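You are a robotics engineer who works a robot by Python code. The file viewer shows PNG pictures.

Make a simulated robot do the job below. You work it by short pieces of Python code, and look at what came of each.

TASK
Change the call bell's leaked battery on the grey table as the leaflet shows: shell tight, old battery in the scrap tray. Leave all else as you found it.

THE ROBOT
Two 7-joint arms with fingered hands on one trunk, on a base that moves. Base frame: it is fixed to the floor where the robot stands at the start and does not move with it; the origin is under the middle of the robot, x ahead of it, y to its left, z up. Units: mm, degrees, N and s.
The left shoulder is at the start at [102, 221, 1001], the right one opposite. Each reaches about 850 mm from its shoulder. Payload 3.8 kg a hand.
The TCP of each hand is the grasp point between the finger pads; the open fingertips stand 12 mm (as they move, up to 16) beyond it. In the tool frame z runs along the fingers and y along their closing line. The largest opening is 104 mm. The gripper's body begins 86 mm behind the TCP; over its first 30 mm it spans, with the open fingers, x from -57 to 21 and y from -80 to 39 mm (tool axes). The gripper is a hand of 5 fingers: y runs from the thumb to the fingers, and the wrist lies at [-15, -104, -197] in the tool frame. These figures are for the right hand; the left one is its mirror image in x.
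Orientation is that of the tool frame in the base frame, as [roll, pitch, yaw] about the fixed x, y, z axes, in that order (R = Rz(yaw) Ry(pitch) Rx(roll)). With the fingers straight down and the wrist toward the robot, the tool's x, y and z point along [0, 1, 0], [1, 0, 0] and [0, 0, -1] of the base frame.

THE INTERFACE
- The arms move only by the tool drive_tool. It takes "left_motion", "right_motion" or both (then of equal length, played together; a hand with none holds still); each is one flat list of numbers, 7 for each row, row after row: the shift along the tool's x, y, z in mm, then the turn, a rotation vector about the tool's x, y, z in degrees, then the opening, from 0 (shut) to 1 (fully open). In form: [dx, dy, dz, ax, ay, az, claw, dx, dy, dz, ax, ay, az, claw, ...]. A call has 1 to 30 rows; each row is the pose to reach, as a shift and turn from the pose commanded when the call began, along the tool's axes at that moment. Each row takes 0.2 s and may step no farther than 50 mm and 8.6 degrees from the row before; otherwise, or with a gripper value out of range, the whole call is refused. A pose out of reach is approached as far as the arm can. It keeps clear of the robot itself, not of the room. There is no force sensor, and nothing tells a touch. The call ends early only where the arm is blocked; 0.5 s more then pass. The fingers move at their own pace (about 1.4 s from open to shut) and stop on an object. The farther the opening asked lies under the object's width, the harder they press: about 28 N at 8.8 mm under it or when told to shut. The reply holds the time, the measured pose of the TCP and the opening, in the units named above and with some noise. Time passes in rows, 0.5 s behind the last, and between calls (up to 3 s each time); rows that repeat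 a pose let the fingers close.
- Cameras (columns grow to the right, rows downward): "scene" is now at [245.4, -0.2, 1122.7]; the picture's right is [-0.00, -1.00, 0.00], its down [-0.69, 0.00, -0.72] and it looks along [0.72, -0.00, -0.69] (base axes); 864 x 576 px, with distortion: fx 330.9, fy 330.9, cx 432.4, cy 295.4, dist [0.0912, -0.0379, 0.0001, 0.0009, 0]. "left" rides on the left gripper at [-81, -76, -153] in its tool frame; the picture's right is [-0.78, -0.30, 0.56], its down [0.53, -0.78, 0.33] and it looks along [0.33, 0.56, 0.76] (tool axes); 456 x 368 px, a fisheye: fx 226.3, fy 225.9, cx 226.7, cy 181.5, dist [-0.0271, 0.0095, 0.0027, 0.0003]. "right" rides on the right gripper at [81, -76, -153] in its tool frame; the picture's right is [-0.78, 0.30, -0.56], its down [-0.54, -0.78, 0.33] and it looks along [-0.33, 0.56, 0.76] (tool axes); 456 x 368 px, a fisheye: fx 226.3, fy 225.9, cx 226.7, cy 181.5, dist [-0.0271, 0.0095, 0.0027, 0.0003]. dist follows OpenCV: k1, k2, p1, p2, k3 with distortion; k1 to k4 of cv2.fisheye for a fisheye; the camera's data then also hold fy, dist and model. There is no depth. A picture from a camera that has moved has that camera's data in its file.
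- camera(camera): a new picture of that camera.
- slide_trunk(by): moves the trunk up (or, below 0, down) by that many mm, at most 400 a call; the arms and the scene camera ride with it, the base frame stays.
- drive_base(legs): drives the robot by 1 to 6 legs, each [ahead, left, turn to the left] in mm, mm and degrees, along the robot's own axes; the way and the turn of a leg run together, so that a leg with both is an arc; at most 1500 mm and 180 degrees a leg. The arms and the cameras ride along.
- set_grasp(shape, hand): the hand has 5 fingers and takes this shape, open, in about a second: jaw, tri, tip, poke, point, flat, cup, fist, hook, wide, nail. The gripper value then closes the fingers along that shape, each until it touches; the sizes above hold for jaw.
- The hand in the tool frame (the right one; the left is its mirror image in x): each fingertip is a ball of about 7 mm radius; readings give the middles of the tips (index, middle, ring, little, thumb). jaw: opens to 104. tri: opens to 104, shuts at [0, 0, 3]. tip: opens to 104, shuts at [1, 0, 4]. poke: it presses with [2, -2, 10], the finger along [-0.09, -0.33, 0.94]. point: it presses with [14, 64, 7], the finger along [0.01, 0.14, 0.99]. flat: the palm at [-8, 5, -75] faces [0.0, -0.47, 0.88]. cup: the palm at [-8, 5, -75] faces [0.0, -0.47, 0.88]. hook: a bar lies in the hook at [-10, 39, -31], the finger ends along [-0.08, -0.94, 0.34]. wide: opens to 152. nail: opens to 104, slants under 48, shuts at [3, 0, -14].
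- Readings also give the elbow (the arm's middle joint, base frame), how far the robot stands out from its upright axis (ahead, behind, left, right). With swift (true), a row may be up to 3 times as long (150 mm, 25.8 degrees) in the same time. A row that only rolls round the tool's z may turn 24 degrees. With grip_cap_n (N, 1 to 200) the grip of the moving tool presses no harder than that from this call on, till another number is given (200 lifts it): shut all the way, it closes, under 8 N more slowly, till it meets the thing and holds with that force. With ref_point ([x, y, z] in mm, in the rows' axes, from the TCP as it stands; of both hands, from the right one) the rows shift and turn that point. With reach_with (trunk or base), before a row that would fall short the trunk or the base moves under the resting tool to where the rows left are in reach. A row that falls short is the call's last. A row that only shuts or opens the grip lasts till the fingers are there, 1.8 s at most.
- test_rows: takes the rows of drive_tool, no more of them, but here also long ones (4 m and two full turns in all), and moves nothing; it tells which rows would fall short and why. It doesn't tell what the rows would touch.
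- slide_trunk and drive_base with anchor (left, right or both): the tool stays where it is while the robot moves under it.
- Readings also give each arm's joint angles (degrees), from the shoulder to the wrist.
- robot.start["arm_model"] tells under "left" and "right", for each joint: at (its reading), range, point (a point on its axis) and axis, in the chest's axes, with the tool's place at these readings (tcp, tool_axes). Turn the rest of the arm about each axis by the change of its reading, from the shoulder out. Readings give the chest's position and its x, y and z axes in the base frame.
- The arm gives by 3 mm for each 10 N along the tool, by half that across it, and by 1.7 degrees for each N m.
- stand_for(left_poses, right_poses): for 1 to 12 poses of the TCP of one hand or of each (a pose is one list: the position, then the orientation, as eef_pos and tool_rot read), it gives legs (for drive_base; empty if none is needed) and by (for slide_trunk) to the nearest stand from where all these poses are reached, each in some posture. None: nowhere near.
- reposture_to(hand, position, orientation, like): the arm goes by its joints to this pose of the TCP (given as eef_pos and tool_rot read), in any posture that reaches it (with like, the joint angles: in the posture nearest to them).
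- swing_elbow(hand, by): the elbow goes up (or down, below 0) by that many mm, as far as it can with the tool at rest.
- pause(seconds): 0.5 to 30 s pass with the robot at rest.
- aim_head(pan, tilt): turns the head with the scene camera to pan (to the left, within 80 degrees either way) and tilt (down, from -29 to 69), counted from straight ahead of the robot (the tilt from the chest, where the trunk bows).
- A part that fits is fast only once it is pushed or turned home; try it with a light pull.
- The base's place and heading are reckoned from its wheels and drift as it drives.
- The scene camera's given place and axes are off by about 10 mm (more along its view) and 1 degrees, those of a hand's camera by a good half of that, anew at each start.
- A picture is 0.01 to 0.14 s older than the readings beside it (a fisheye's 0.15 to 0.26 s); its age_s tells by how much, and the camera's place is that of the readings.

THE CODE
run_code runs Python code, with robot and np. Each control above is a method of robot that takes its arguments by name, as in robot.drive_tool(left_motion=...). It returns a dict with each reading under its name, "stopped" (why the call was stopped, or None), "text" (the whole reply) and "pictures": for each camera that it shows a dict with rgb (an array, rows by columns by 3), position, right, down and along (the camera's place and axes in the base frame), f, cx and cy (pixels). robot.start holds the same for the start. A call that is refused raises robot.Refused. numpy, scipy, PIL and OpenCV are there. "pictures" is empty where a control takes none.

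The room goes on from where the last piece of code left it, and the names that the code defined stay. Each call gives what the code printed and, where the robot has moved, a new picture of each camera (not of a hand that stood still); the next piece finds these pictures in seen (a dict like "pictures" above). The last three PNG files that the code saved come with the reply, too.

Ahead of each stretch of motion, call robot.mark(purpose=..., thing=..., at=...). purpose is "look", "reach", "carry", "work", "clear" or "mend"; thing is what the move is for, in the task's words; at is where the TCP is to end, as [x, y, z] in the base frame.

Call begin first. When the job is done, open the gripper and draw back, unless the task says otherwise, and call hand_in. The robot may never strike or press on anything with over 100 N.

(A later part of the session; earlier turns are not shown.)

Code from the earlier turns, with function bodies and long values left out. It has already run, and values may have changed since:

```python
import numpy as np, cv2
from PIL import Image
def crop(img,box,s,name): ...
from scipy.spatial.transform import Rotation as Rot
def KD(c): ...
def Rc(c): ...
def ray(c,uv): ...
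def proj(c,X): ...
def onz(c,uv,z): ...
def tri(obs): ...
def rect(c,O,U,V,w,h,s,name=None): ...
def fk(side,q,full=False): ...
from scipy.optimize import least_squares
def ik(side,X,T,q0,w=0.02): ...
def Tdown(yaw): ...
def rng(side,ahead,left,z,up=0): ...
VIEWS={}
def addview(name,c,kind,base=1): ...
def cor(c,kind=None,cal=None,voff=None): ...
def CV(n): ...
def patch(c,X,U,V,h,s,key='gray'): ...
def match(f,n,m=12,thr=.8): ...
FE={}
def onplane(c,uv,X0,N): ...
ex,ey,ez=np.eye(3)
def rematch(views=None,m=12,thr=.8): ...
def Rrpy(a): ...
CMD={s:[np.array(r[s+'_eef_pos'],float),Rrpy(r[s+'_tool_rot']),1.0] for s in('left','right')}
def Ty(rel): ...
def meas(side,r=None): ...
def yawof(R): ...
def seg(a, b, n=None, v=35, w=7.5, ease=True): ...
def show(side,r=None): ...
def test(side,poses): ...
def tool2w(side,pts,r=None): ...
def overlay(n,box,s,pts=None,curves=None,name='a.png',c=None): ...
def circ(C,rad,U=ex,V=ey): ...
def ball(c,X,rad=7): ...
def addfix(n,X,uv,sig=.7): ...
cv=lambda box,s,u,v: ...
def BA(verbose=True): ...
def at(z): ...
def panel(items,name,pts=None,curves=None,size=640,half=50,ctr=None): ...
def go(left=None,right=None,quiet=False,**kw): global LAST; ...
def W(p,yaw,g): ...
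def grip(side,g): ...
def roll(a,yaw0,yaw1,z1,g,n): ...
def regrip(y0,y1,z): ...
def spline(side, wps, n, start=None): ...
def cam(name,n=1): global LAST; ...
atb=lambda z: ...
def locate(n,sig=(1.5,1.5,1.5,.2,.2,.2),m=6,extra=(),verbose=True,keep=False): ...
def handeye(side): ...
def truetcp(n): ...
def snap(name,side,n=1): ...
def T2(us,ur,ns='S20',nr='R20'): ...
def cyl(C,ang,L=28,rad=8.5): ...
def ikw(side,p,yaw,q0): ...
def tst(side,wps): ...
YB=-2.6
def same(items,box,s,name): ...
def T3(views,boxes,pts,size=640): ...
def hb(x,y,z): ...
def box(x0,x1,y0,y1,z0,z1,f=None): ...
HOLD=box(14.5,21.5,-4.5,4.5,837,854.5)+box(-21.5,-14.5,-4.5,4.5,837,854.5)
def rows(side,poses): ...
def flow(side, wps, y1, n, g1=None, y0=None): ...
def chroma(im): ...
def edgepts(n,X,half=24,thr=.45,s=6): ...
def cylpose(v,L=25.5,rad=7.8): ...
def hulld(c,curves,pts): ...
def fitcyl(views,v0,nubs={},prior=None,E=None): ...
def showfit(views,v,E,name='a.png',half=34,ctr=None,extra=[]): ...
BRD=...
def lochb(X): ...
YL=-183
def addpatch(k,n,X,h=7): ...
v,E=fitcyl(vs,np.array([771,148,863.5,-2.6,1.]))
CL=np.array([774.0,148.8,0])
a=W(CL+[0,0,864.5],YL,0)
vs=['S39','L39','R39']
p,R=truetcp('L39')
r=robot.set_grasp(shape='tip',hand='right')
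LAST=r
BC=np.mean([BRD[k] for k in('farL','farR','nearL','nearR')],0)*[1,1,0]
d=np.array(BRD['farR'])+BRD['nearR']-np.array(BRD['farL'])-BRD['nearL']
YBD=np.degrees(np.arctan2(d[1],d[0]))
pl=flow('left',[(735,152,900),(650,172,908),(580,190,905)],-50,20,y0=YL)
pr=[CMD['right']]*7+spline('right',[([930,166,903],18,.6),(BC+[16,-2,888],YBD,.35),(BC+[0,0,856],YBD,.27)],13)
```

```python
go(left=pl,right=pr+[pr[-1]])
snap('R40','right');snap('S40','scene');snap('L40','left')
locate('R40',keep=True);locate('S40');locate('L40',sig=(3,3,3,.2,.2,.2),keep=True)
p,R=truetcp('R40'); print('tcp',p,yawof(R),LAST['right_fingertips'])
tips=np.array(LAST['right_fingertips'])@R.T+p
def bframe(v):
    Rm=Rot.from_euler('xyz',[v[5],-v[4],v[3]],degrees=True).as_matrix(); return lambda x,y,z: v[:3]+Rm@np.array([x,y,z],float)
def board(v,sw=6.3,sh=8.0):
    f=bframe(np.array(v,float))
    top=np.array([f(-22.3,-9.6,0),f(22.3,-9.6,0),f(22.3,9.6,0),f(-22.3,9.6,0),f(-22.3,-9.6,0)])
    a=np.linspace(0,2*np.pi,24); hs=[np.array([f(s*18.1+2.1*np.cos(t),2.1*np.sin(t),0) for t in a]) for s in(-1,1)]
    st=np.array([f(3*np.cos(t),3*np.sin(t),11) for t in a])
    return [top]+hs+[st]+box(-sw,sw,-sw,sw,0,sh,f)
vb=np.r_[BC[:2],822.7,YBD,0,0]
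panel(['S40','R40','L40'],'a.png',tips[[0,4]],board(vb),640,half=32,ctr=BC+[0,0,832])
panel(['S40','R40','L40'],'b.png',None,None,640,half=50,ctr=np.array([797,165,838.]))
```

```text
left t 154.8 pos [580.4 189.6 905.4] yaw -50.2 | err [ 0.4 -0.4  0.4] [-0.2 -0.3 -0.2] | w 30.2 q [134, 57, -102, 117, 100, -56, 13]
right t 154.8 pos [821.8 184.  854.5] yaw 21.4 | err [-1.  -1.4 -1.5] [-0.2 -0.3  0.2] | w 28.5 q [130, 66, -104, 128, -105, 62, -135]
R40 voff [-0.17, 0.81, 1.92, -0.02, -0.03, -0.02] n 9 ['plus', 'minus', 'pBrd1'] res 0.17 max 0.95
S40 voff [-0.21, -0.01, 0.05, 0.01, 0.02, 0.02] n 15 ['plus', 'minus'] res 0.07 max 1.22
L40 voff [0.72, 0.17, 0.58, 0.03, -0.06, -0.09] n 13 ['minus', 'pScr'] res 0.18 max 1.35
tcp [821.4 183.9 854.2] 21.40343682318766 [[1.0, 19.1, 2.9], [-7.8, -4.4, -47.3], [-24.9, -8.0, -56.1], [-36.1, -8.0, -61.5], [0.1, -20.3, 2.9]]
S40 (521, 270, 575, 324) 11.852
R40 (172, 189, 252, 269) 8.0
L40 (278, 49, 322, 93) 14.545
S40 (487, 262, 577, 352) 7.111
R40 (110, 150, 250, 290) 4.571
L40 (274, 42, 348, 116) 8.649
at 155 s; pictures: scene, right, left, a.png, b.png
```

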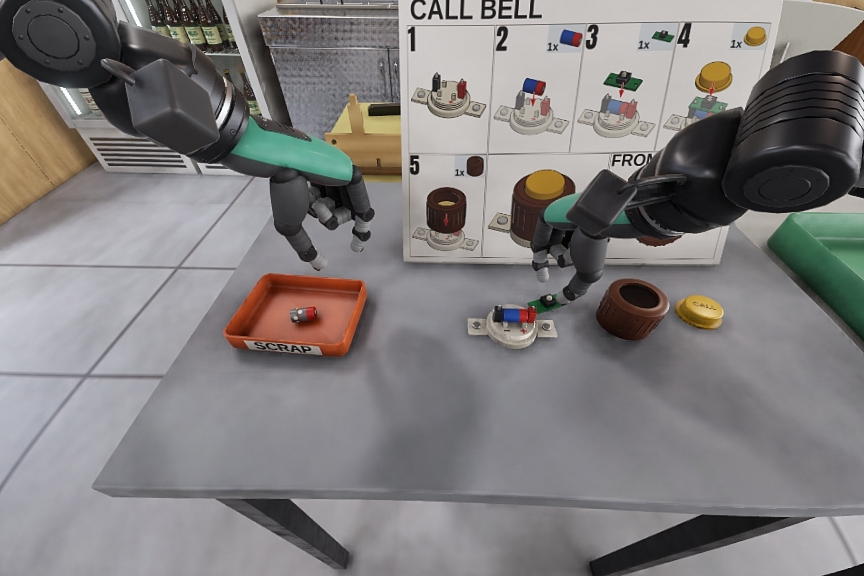

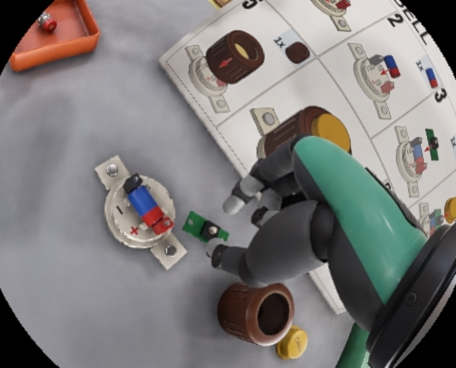

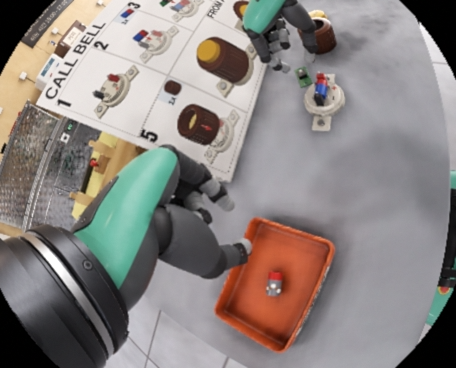

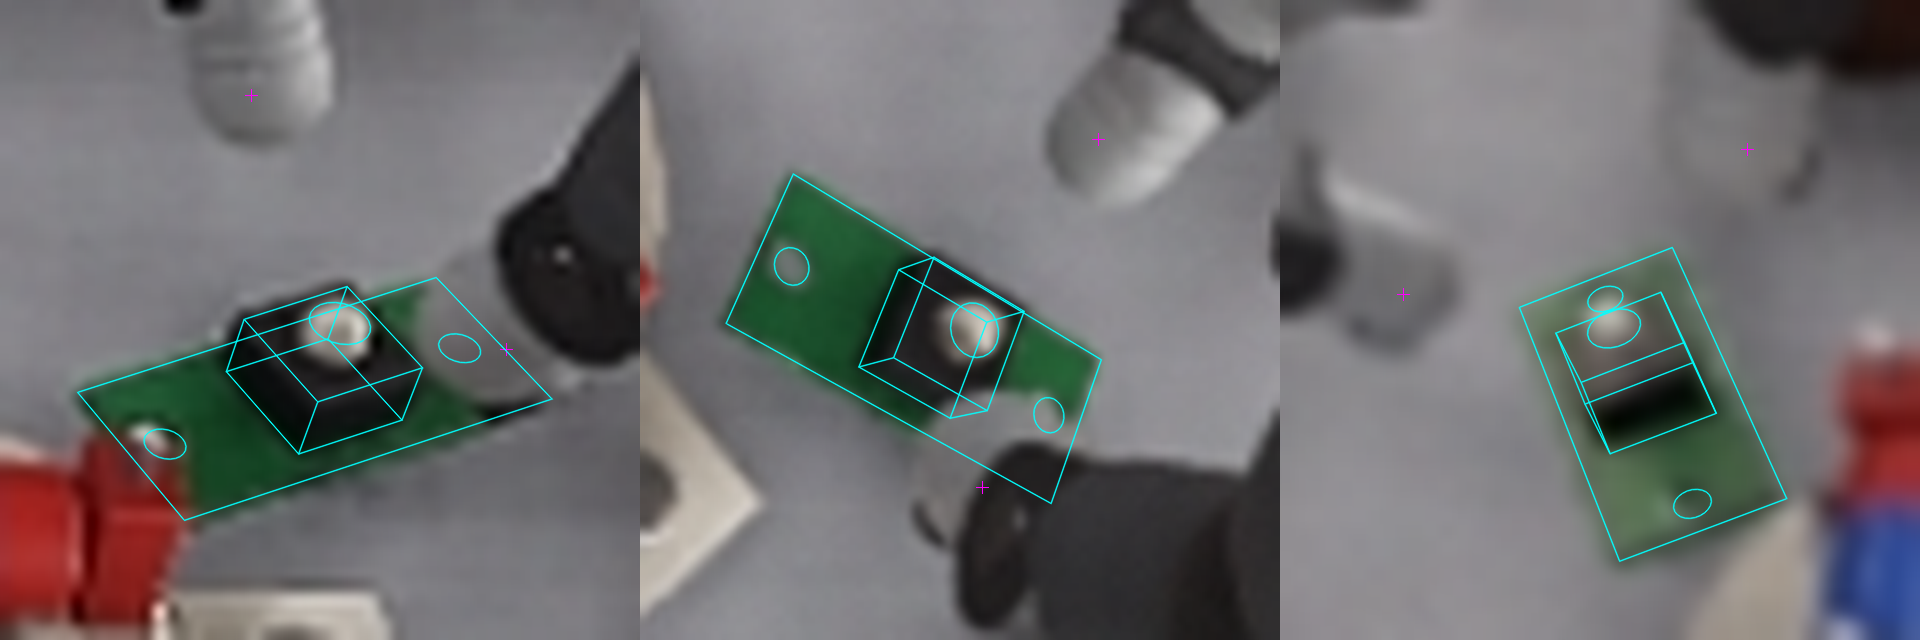

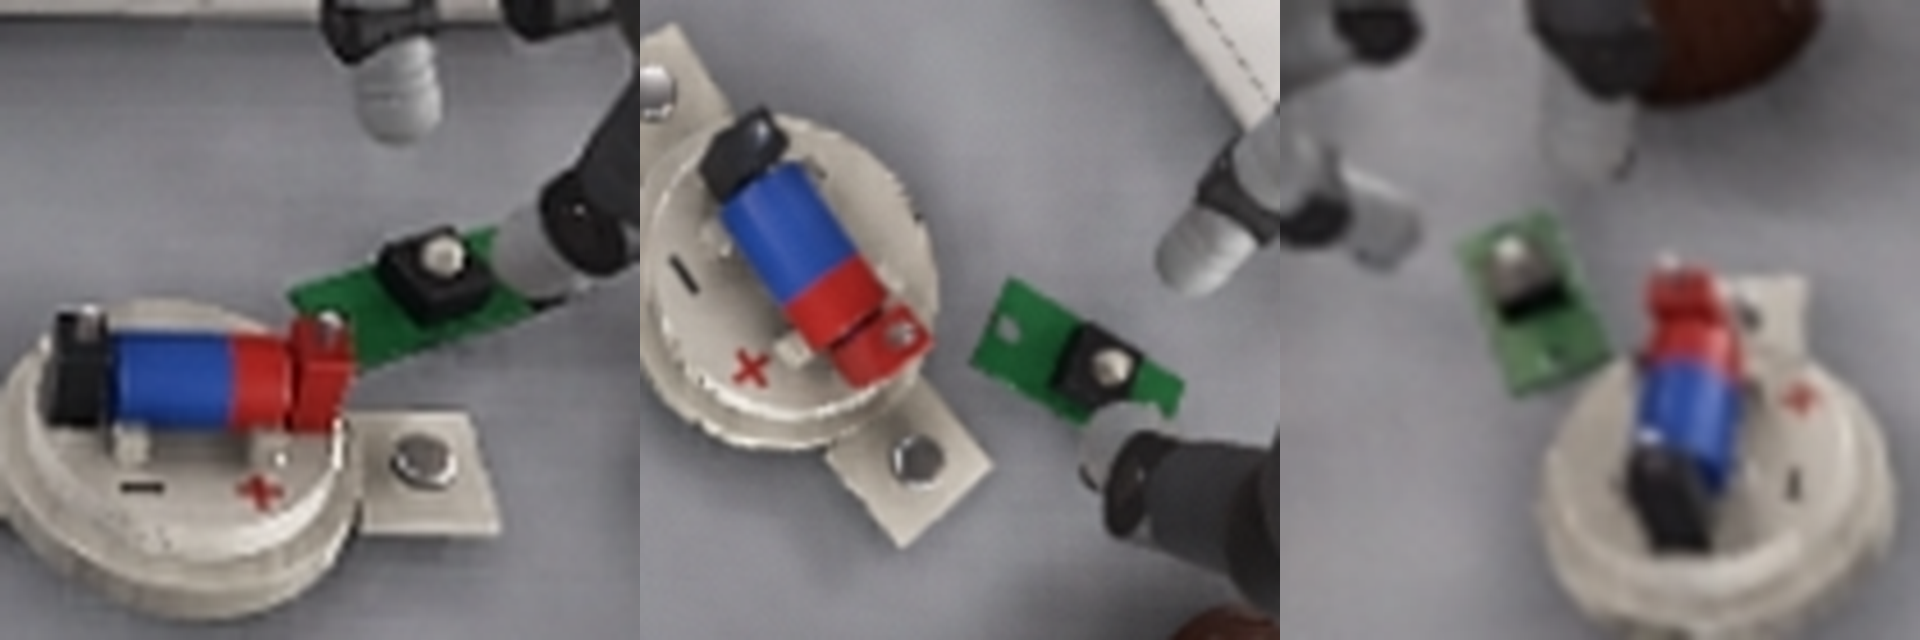

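```python
PB=np.array([824.8,187.3,0])
go(right=seg(CMD['right'],W(PB+[0,0,833.4],YBD,.23),n=4)+[W(PB+[0,0,833.4],YBD,.23)])
snap('R41','right');snap('S41','scene')
locate('R41');locate('S41')
p,R=truetcp('R41'); print('tcp',p,yawof(R),LAST['right_fingertips'])
tips=np.array(LAST['right_fingertips'])@R.T+p; print(tips[[0,4]])
panel(['S41','R41'],'a.png',tips[[0,4]],board(vb,6.6),800,half=32,ctr=BC+[0,0,828])
```

```text
right t 156.1 pos [824.5 186.6 834.7] yaw 21.4 | err [-0.3 -0.7  1.3] [-0.2 -0.3  0.2] | w 24.2 q [128, 66, -106, 128, -108, 59, -134]
R41 voff [-0.63, 0.87, 0.48, 0.09, 0.02, 0.0] n 9 ['plus', 'minus', 'pBrd1'] res 0.28 max 2.23
S41 voff [0.04, 0.2, 0.13, 0.03, -0.0, -0.0] n 17 ['plus', 'minus', 'pScr'] res 0.09 max 0.47
tcp [823.9 186.  833.6] 21.428623671964544 [[-0.3, 19.1, 4.2], [-7.8, -4.4, -47.3], [-24.7, -7.0, -55.2], [-36.1, -8.0, -61.5], [0.1, -20.3, 2.9]]
[[817.2 203.9 829.3]
 [831.2 167.1 830.7]]
S41 (521, 272, 575, 326) 14.815
R41 (175, 182, 263, 270) 9.091
at 156 s; pictures: scene, right, a.png
```

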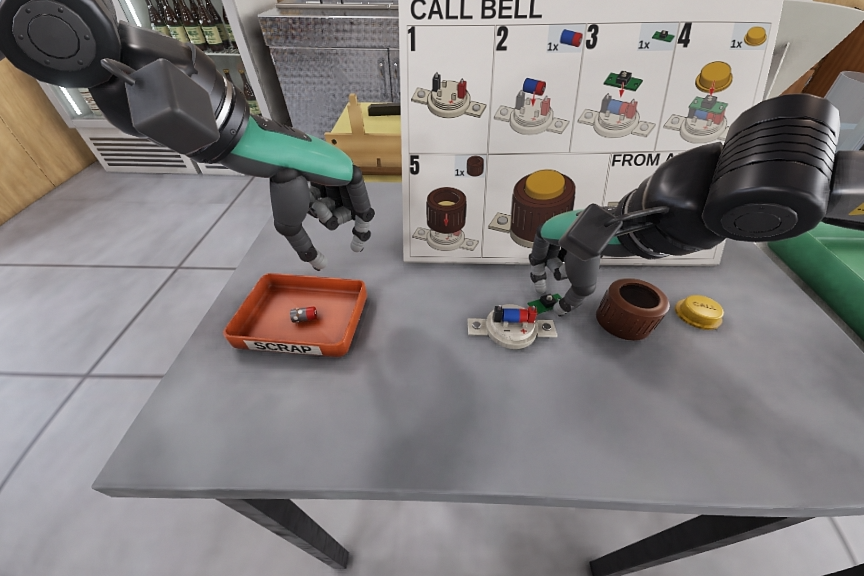

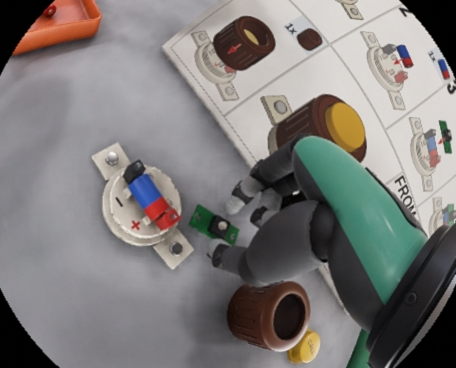

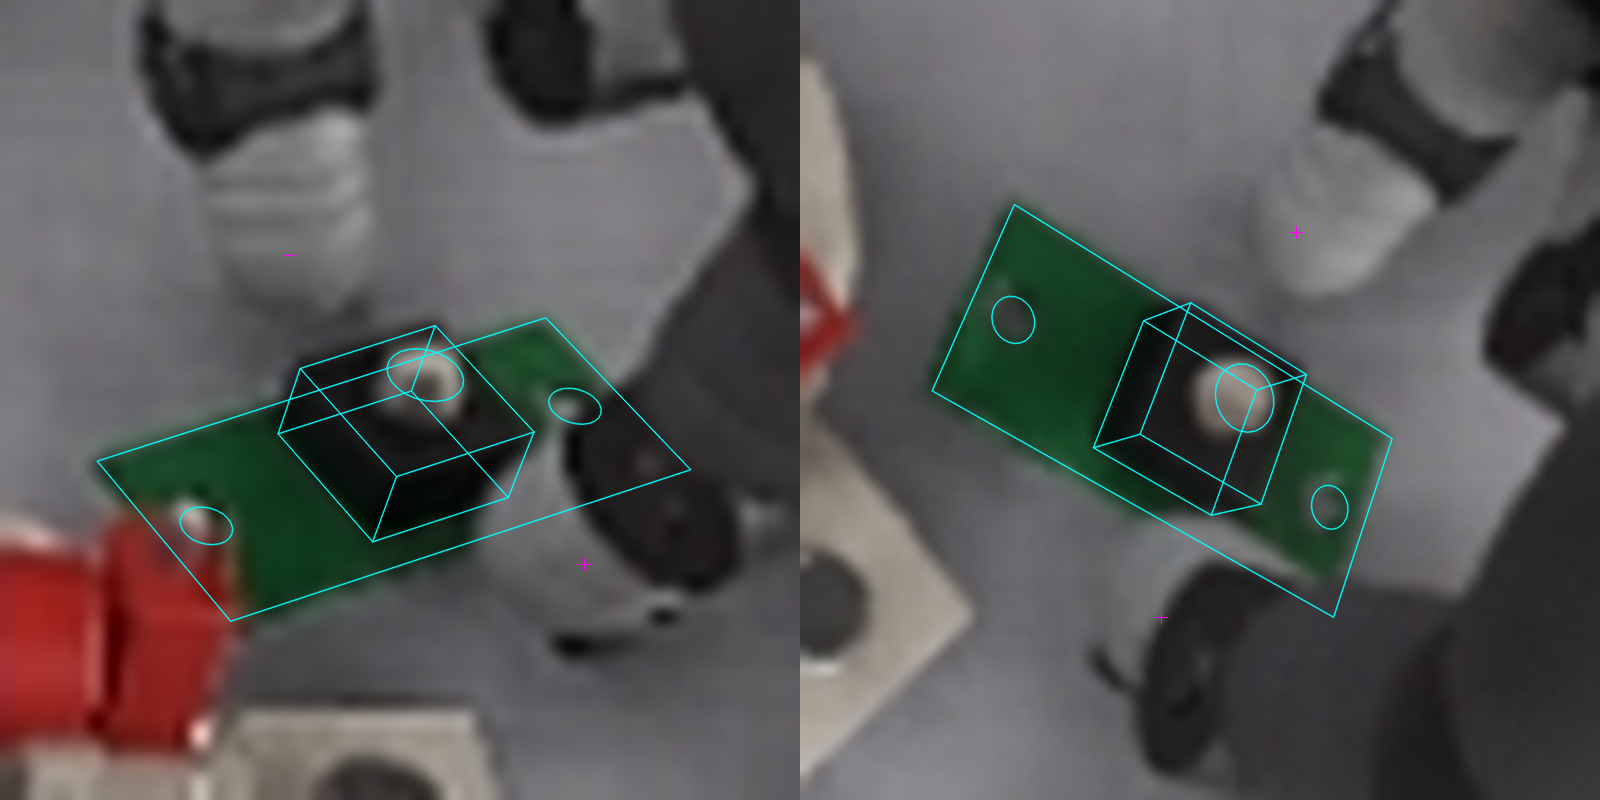

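```python
PB=np.array([824.2,187.1,0])
go(right=[W(PB+[0,0,831.5],YBD,.23)],quiet=True)
go(right=grip('right',0),grip_cap_n=10)
print(LAST['right_fingertips'])
snap('R42','right');snap('S42','scene')
go(right=seg(CMD['right'],W(PB+[0,0,843],YBD,0),n=3)+[W(PB+[0,0,843],YBD,0)])
print(LAST['right_fingertips'])
snap('R43','right');snap('S43','scene');snap('L43','left')
for n in('R42','R43'):
    locate(n);p,R=truetcp(n);print(p,yawof(R))
same(['R41','R42','R43'],(175,180,265,270),7,'a.png'); same(['S41','S42','S43'],(520,265,580,325),10.5,'b.png')
```

```text
right t 157.9 pos [823.4 185.6 832.1] yaw 21.5 | err [-0.8 -1.5  0.6] [ 0.  -0.3  0.3] | w 10.4 q [133, 66, -109, 129, -107, 59, -133]
[[0.7, 9.8, 3.7], [-7.7, -3.9, -50.7], [-25.0, -8.1, -57.4], [-36.1, -6.8, -63.1], [0.0, -13.7, 3.0]]
right t 158.9 pos [824.6 185.8 843.5] yaw 21.5 | err [ 0.4 -1.3  0.5] [-0.1 -0.4  0.3] | w 10.3 q [133, 66, -108, 128, -105, 60, -134]
[[0.7, 9.8, 3.7], [-8.7, -1.7, -57.7], [-25.8, -5.9, -64.4], [-36.3, -6.1, -69.7], [0.5, -13.0, 3.2]]
R42 voff [-1.2, -2.08, 0.58, 0.07, -0.02, -0.0] n 9 ['plus', 'minus', 'pBrd1'] res 0.26 max 2.87
[823.3 185.8 831.1] 21.46851136786944
R43 voff [-1.8, -0.29, 1.93, -0.09, -0.05, -0.1] n 7 ['minus'] res 0.09 max 0.20
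[823.7 185.7 841.3] 21.423628517453437
at 159 s; pictures: scene, right, a.png, b.png
```

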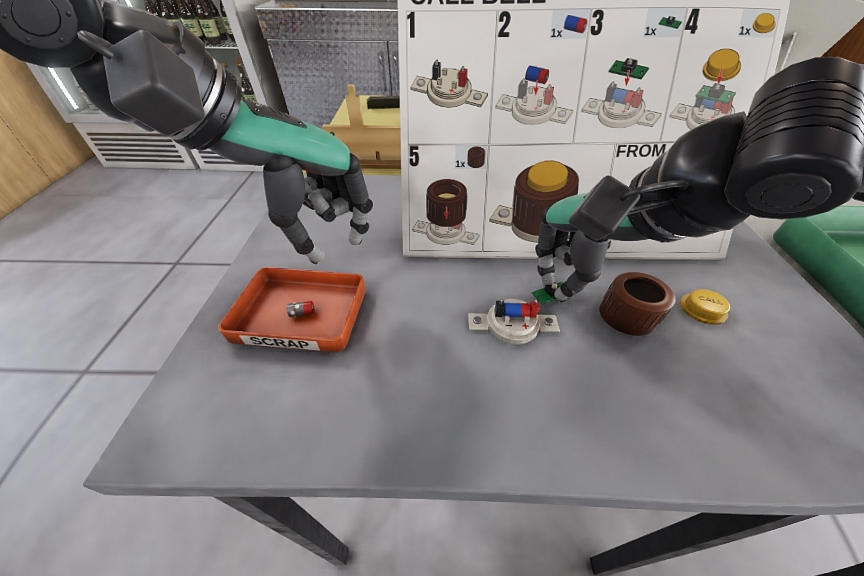

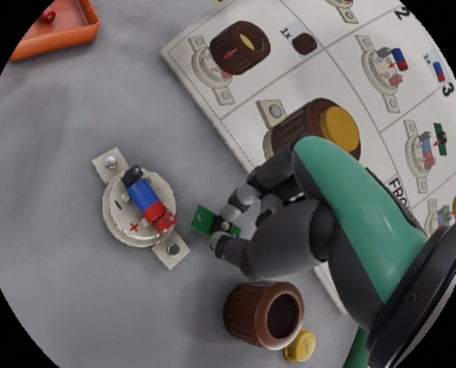

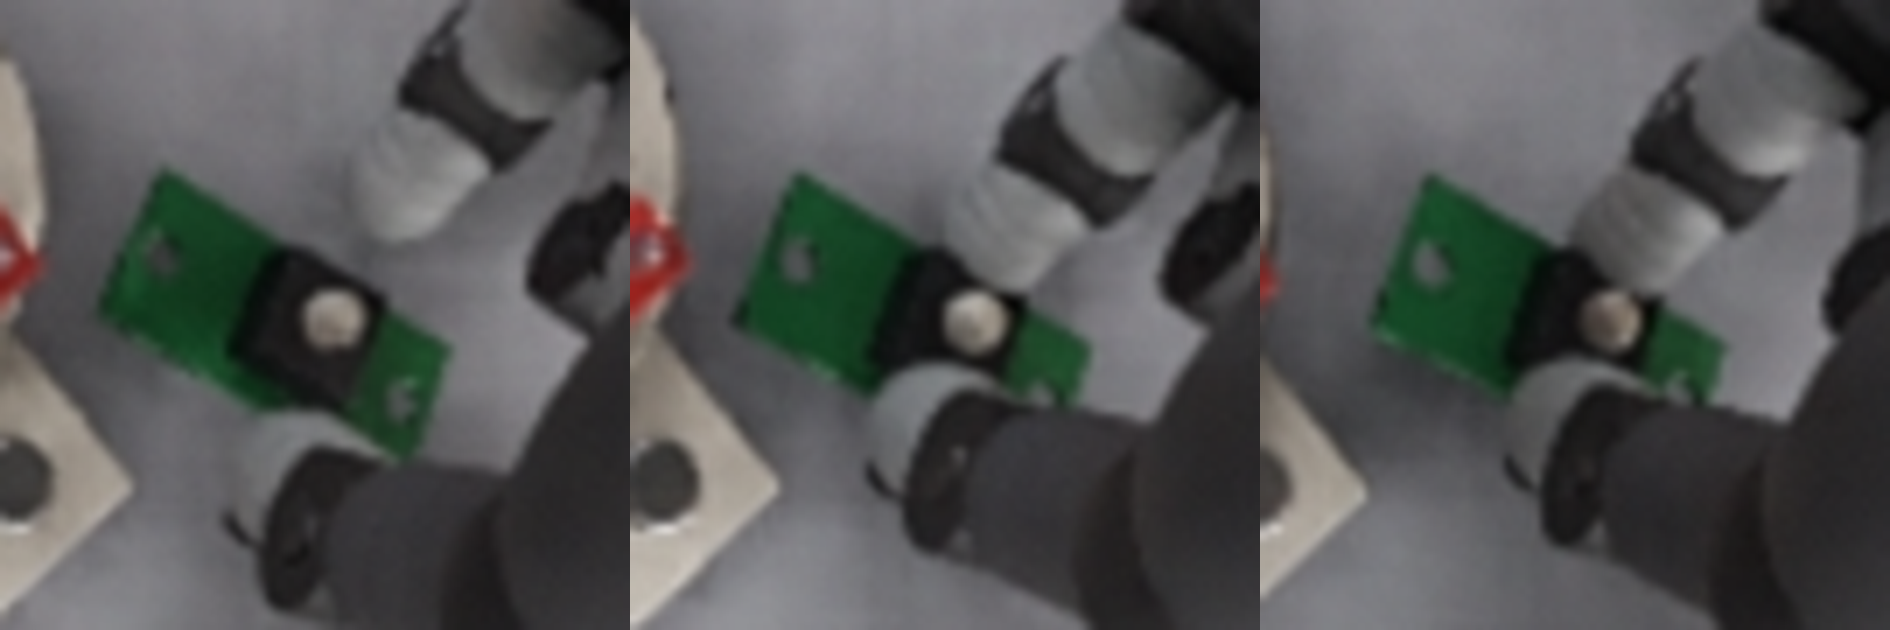

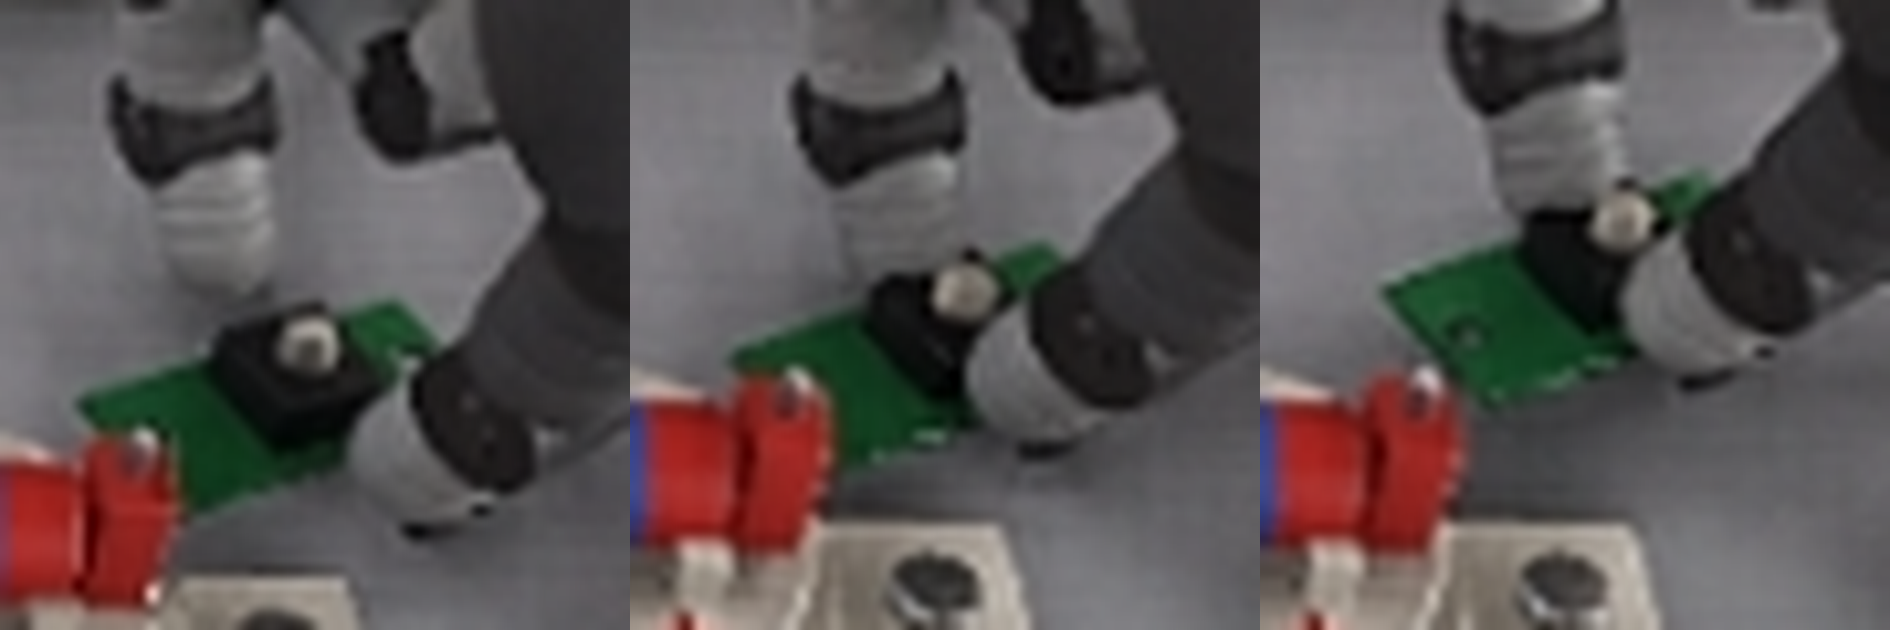

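```python
robot.mark(purpose='carry',thing='board',at=[771.5,148.5,864.5])
PC=np.array([772.3,150.0,0]); YC=-2.9
go(right=spline('right',[(PB+[-1,-1,868],YBD-3,0),([800,169,884],9,0),(PC+[3,2,881],YC+1,0),(PC+[0,0,875],YC,0)],9)+[W(PC+[0,0,875],YC,0)])
print(LAST['right_fingertips'])
snap('R44','right');snap('S44','scene');snap('L44','left')
for k in('pBrd1','pBrd2'): FE[k]['manual']=True
locate('R44');locate('S44');locate('L44',sig=(3,3,3,.2,.2,.2))
p,R=truetcp('R44');print(p,yawof(R))
vb=np.r_[771.2,147.9,p[2]-8.6,YB,0,0]
vs=['S44','R44','L44']
PINS=[np.array([hb(s*18.1,0,854.5),hb(s*18.1,0,860)]) for s in(-1,1)]
panel(vs,'a.png',None,board(vb,6.6)[:4]+HOLD+PINS,640,half=32,ctr=at(858))
panel(vs,'b.png',None,None,640,half=32,ctr=at(858))
```

```text
right t 161.1 pos [771.8 147.7 875.6] yaw -2.6 | err [-0.5 -2.3  0.6] [ 0.2 -0.3  0.3] | w 10.3 q [139, 51, -105, 134, -107, 80, -93]
[[0.7, 9.8, 3.7], [-8.1, -1.6, -58.7], [-24.6, -3.7, -65.8], [-37.9, -5.5, -69.3], [0.5, -13.0, 3.2]]
R44 voff [1.39, 0.36, 0.17, 0.0, 0.04, -0.14] n 13 ['plus', 'minus', 'pScr'] res 0.10 max 1.40
S44 voff [-0.51, 0.03, 0.23, 0.02, 0.06, 0.01] n 9 ['plus', 'minus'] res 0.10 max 0.90
L44 voff [0.91, 0.51, 0.6, 0.09, -0.08, 0.01] n 13 ['minus'] res 0.12 max 1.37
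[772.4 148.6 875.7] -2.610664720359466
S44 (485, 269, 549, 333) 10.0
R44 (169, 187, 253, 271) 7.619
L44 (290, 55, 344, 109) 11.852
S44 (485, 269, 549, 333) 10.0
R44 (169, 187, 253, 271) 7.619
L44 (290, 55, 344, 109) 11.852
at 161 s; pictures: scene, right, a.png, b.png
```

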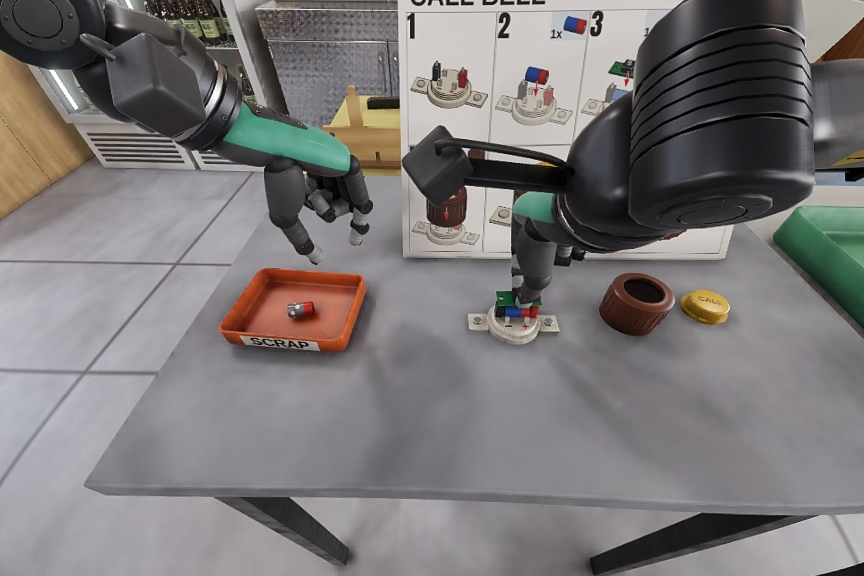

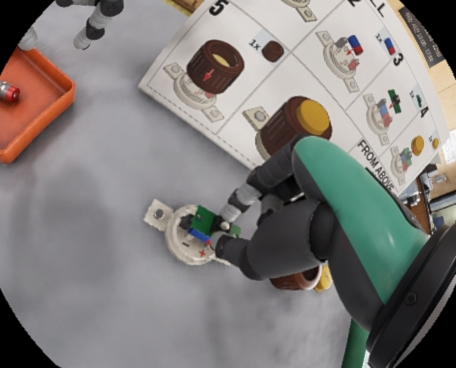

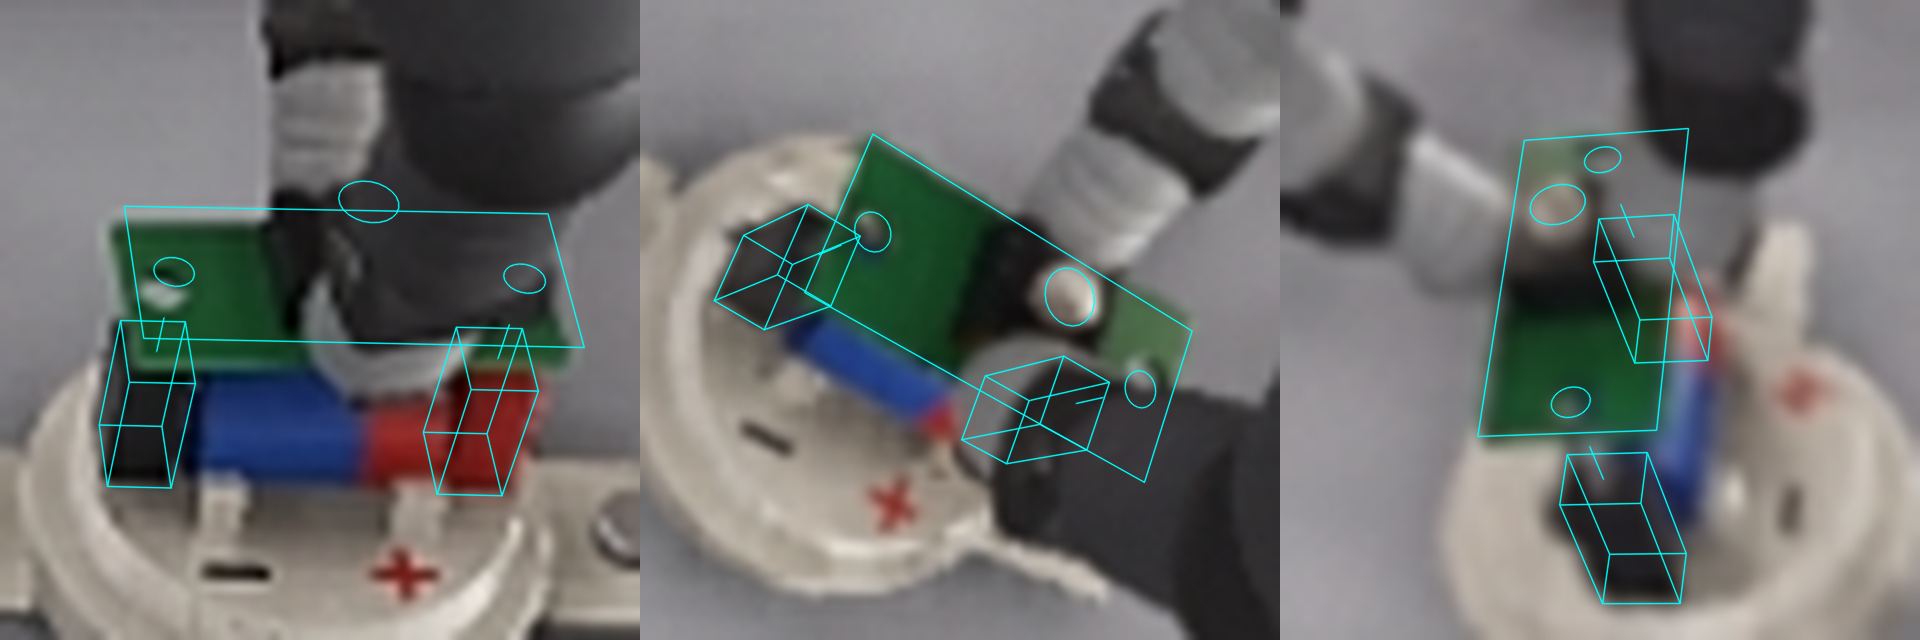

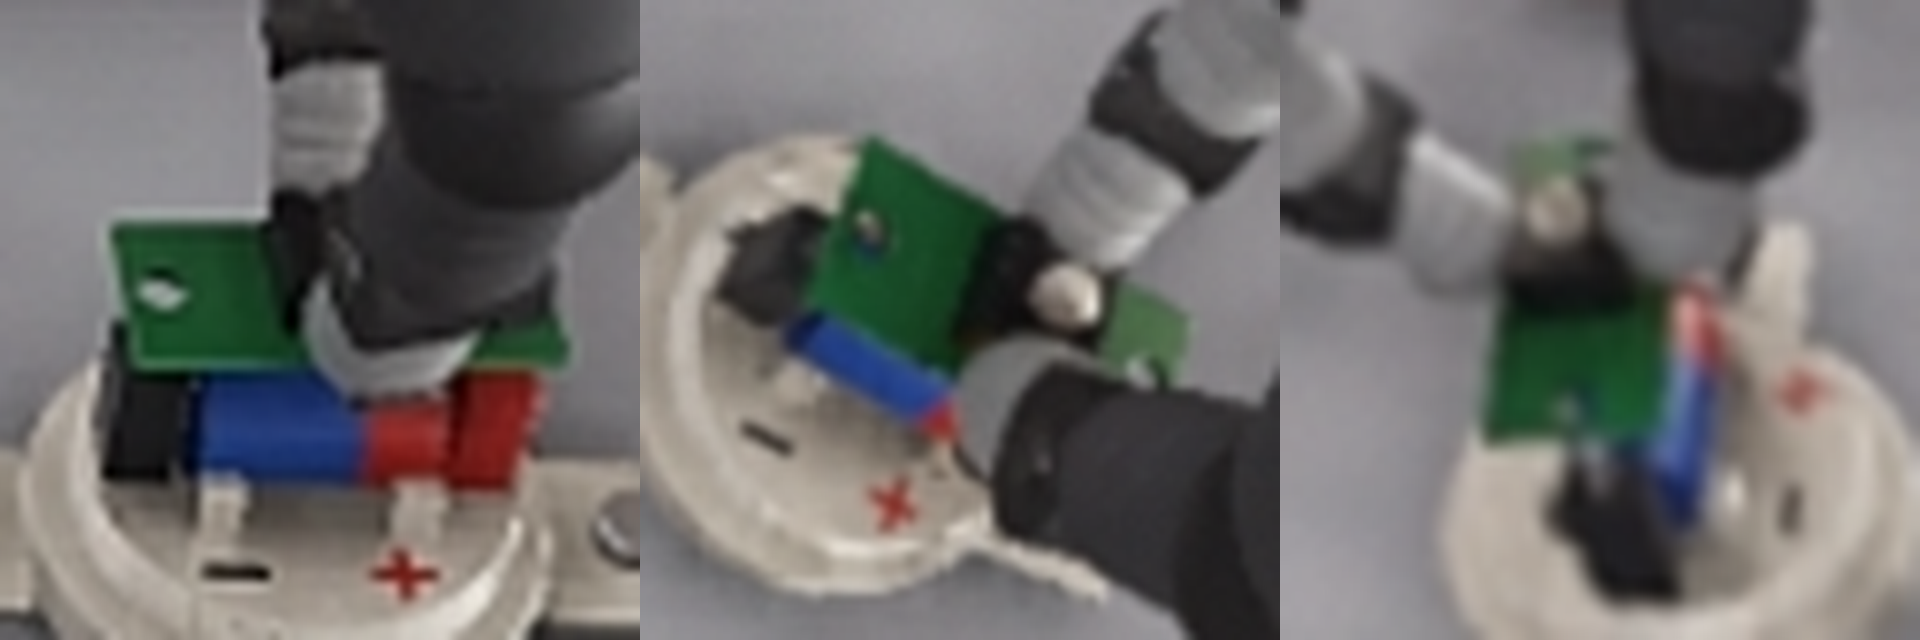

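```python
snap('R45','right');snap('S45','scene');snap('L45','left')
for a_,b_ in(('R44','R45'),('S44','S45'),('L44','L45')): print(VIEWS[b_]['position']-VIEWS[a_]['position'],np.abs(VIEWS[a_]['gray']-VIEWS[b_]['gray']).mean())
def green(im):
    im=im.astype(np.float32); return (im[...,1]-.5*(im[...,0]+im[...,2]))
def gedge(n,X,half=30,thr=22,s=6):
    c=CV(n); u=proj(c,X); h=int(half*c['f']/np.linalg.norm(X-c['position'])*1.15); x0,y0=int(u[0])-h,int(u[1])-h
    g=green(c['rgb'][y0:y0+2*h,x0:x0+2*h]); m=cv2.resize(g,None,fx=s,fy=s,interpolation=cv2.INTER_CUBIC)
    loc=cv2.dilate(m,np.ones((25,25))); mk=((m>.5*loc)&(loc>thr)).astype(np.uint8)
    cs,_=cv2.findContours(mk,cv2.RETR_EXTERNAL,cv2.CHAIN_APPROX_NONE)
    k=np.vstack([k[:,0] for k in cs if len(k)>50]).astype(float); return (k[::5]+.5)/s-.5+[x0,y0]
def slab(v,dx=0):
    f=bframe(np.array(v,float)); return [np.array([f(sx*(22.2+dx),sy*(9.5+dx),z) for sx in(-1,1) for sy in(-1,1) for z in(0,-1.6)])]
def fitboard(views,v0,pts=(),rollsig=3):
    E={n:gedge(n,v0[:3]) for n in views}; cams={n:CV(n) for n in views}
    def res(v,sc):
        cu=slab(v,v[6]); o=[]; f=bframe(v)
        for n in views:
            d=hulld(cams[n],cu,E[n]); o.append(sc*d/np.sqrt(d*d+sc*sc))
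        for n,X,u in pts: o.append((proj(cams[n],f(*X))-u)*2.5)
        o.append([v[6]/.3,v[4]/rollsig,v[5]/rollsig]); return np.concatenate(o)
    v=np.r_[v0[:6],0.]
    for sc in(2,1,.5): v=least_squares(res,v,args=(sc,),x_scale=[1,1,1,3,3,3,.3]).x
    return v,E
def showb(views,v,E,name='a.png',half=30,ctr=None,extra=[]):
    ims=[]
    for n in views:
        c=CV(n); X=at(858) if ctr is None else ctr; u=proj(c,X); h=int(round(half*c['f']/np.linalg.norm(X-c['position'])*1.1)); b=(int(u[0])-h,int(u[1])-h,int(u[0])+h,int(u[1])+h); s=640/(2*h)
        im=overlay(n,b,s,None,board(v[:6],6.6)[:4]+extra,None)
        for q in E.get(n,[]): cv2.circle(im,tuple(int(x) for x in (q+.5-b[:2])*s),1,(255,255,0),-1)
        ims.append(cv2.resize(im,(640,640))); print(n,b,round(s,3))
    Image.fromarray(np.hstack(ims)).save(name)
locate('R45');locate('S45');locate('L45',sig=(3,3,3,.2,.2,.2))
vs=['S45','R45','L45']
v,E=fitboard(vs,np.r_[771,147.9,865.5,YB,0,0]); print('now',np.round(v,2).tolist()); showb(vs,v,E,extra=PINS)
for n in('S24','S23'): locate(n,verbose=False)
vr,Er=fitboard(['S20','R20','R24','R23','S23'],np.r_[771,147.9,856,YB,0,0]); print('seated',np.round(vr,2).tolist()); showb(['S20','R20','R24'],vr,Er,'b.png',extra=PINS)
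```

```text
[0. 0. 0.] 2.3399181
[0. 0. 0.] 0.7571233
[0. 0. 0.] 9.93411
R45 voff [1.39, 0.37, 0.17, 0.0, 0.04, -0.14] n 13 ['plus', 'minus', 'pScr'] res 0.10 max 1.39
S45 voff [-0.51, 0.03, 0.23, 0.02, 0.06, 0.01] n 9 ['plus', 'minus'] res 0.10 max 0.90
L45 voff [0.91, 0.5, 0.6, 0.09, -0.08, 0.01] n 13 ['minus'] res 0.12 max 1.38
now [773.62, 150.23, 862.51, -1.23, 1.66, -0.2, 0.08]
S45 (487, 271, 547, 331) 10.667
R45 (172, 190, 250, 268) 8.205
L45 (292, 57, 342, 107) 12.8
seated [771.07, 147.42, 855.96, -1.7, -0.81, 1.62, -0.09]
S20 (488, 274, 546, 332) 11.034
R20 (96, 131, 166, 201) 9.143
R24 (182, 183, 266, 267) 7.619
at 161 s; pictures: a.png, b.png
```

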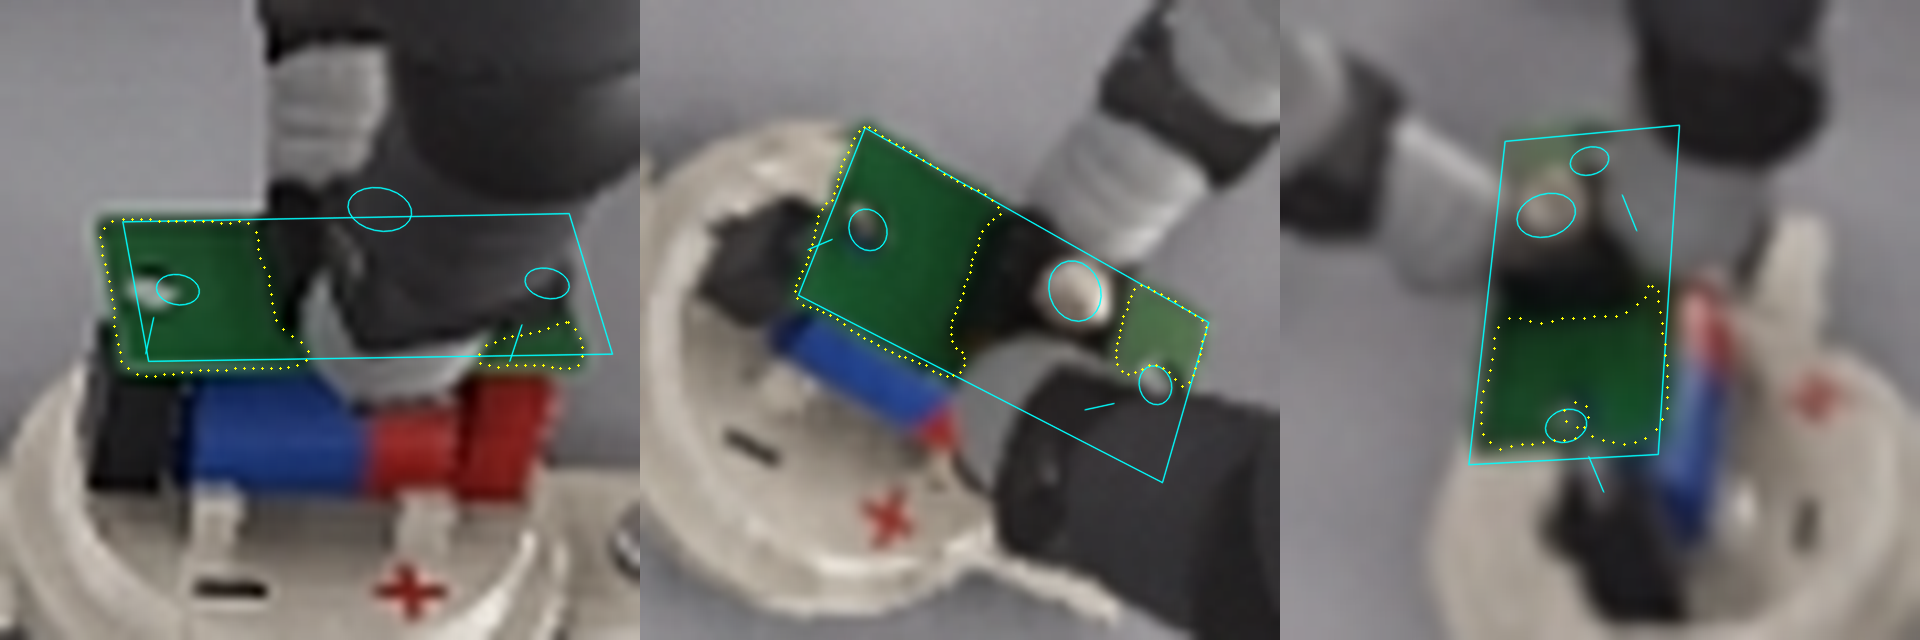

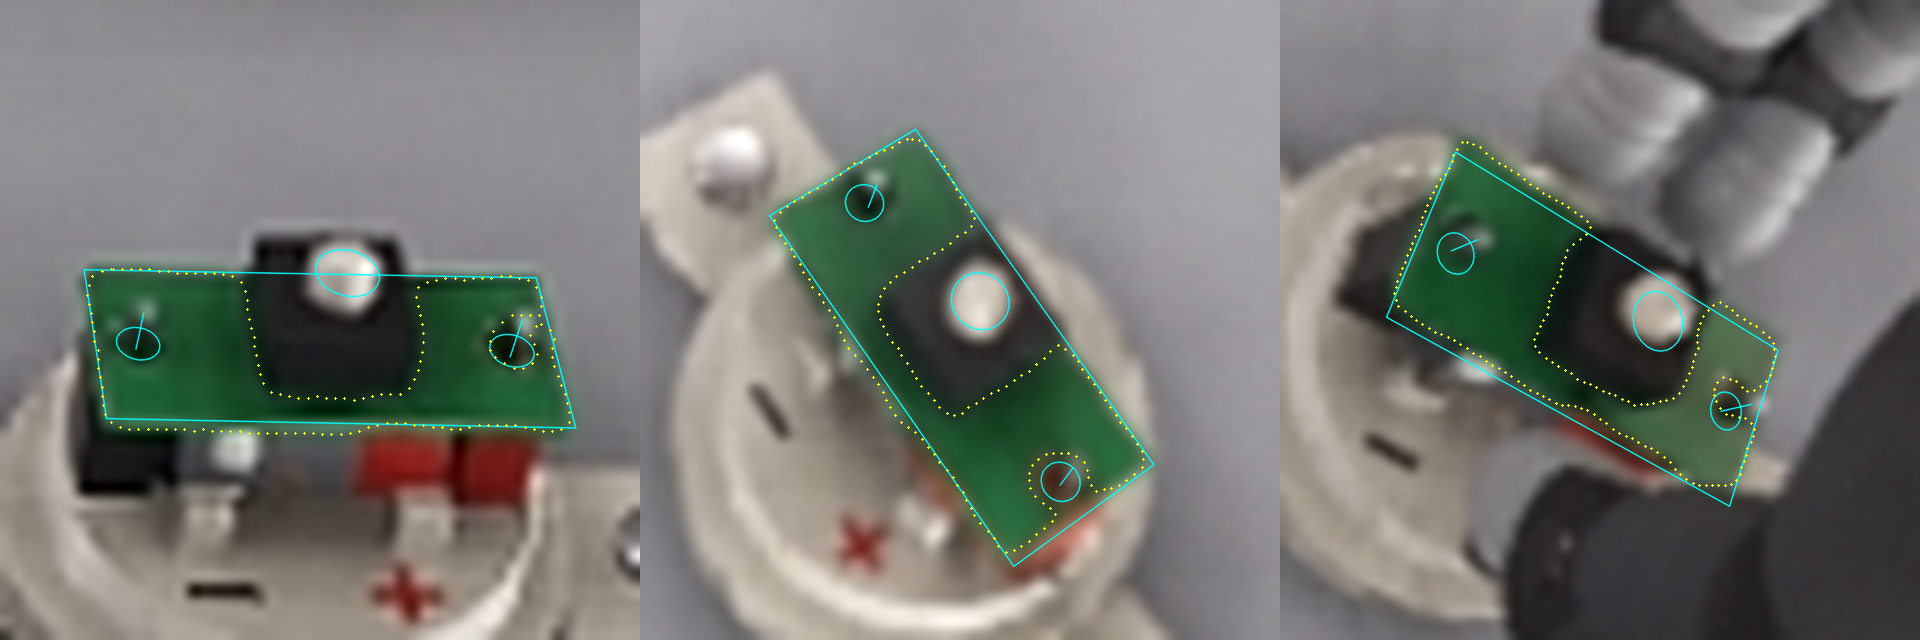

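```python
LAST=robot.pause(seconds=.6); show('right')
snap('R46','right');snap('S46','scene');snap('L46','left')
locate('R46');locate('S46');locate('L46',sig=(3,3,3,.2,.2,.2))
p,R=truetcp('R46');print(p,yawof(R))
vs=['S46','R46','L46']
def fitboard(views,v0,pts=(),rollsig=2,scs=(3,1.5,.8)):
    E={n:gedge(n,v0[:3]) for n in views}; cams={n:CV(n) for n in views}
    def res(v,sc):
        cu=slab(v,v[6]); o=[]; f=bframe(v)
        for n in views:
            d=hulld(cams[n],cu,E[n]); o.append(np.where(d<0,sc*d/np.sqrt(d*d+sc*sc),d))
        for n,X,u in pts: o.append((proj(cams[n],f(*X))-u)*2.5)
        o.append([v[6]/.3,v[4]/rollsig,v[5]/rollsig]); return np.concatenate(o)
    v=np.r_[v0[:6],0.]
    for sc in scs: v=least_squares(res,v,args=(sc,),x_scale=[1,1,1,3,3,3,.3]).x
    return v,E
v,E=fitboard(vs,np.r_[770.5,147.9,865.5,YB,0,0],scs=(1,.6)); print('now',np.round(v,2).tolist()); showb(vs,v,E,extra=PINS)
panel(vs,'b.png',None,None,640,half=30,ctr=at(858))
```

```text
right t 161.7 pos [771.8 147.7 875.5] yaw -2.5 | err [-0.5 -2.3  0.5] [ 0.1 -0.3  0.4] | w 10.6 q [139, 51, -105, 134, -107, 80, -94]
R46 voff [-0.86, 0.79, 0.72, -0.03, 0.03, -0.13] n 13 ['plus', 'minus', 'pScr'] res 0.11 max 1.35
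S46 voff [-0.5, 0.02, 0.24, 0.02, 0.07, 0.01] n 9 ['plus', 'minus'] res 0.11 max 0.90
L46 voff [0.69, 0.41, 0.46, 0.04, -0.05, 0.04] n 14 ['minus'] res 0.17 max 1.32
[771.3 147.8 873.9] -2.5505184489610144
now [769.58, 147.09, 866.15, -1.05, -0.62, 0.27, -0.23]
S46 (487, 271, 547, 331) 10.667
R46 (174, 189, 252, 267) 8.205
L46 (292, 57, 342, 107) 12.8
S46 (487, 271, 547, 331) 10.667
R46 (174, 189, 252, 267) 8.205
L46 (292, 57, 342, 107) 12.8
at 162 s; pictures: scene, a.png, b.png
```

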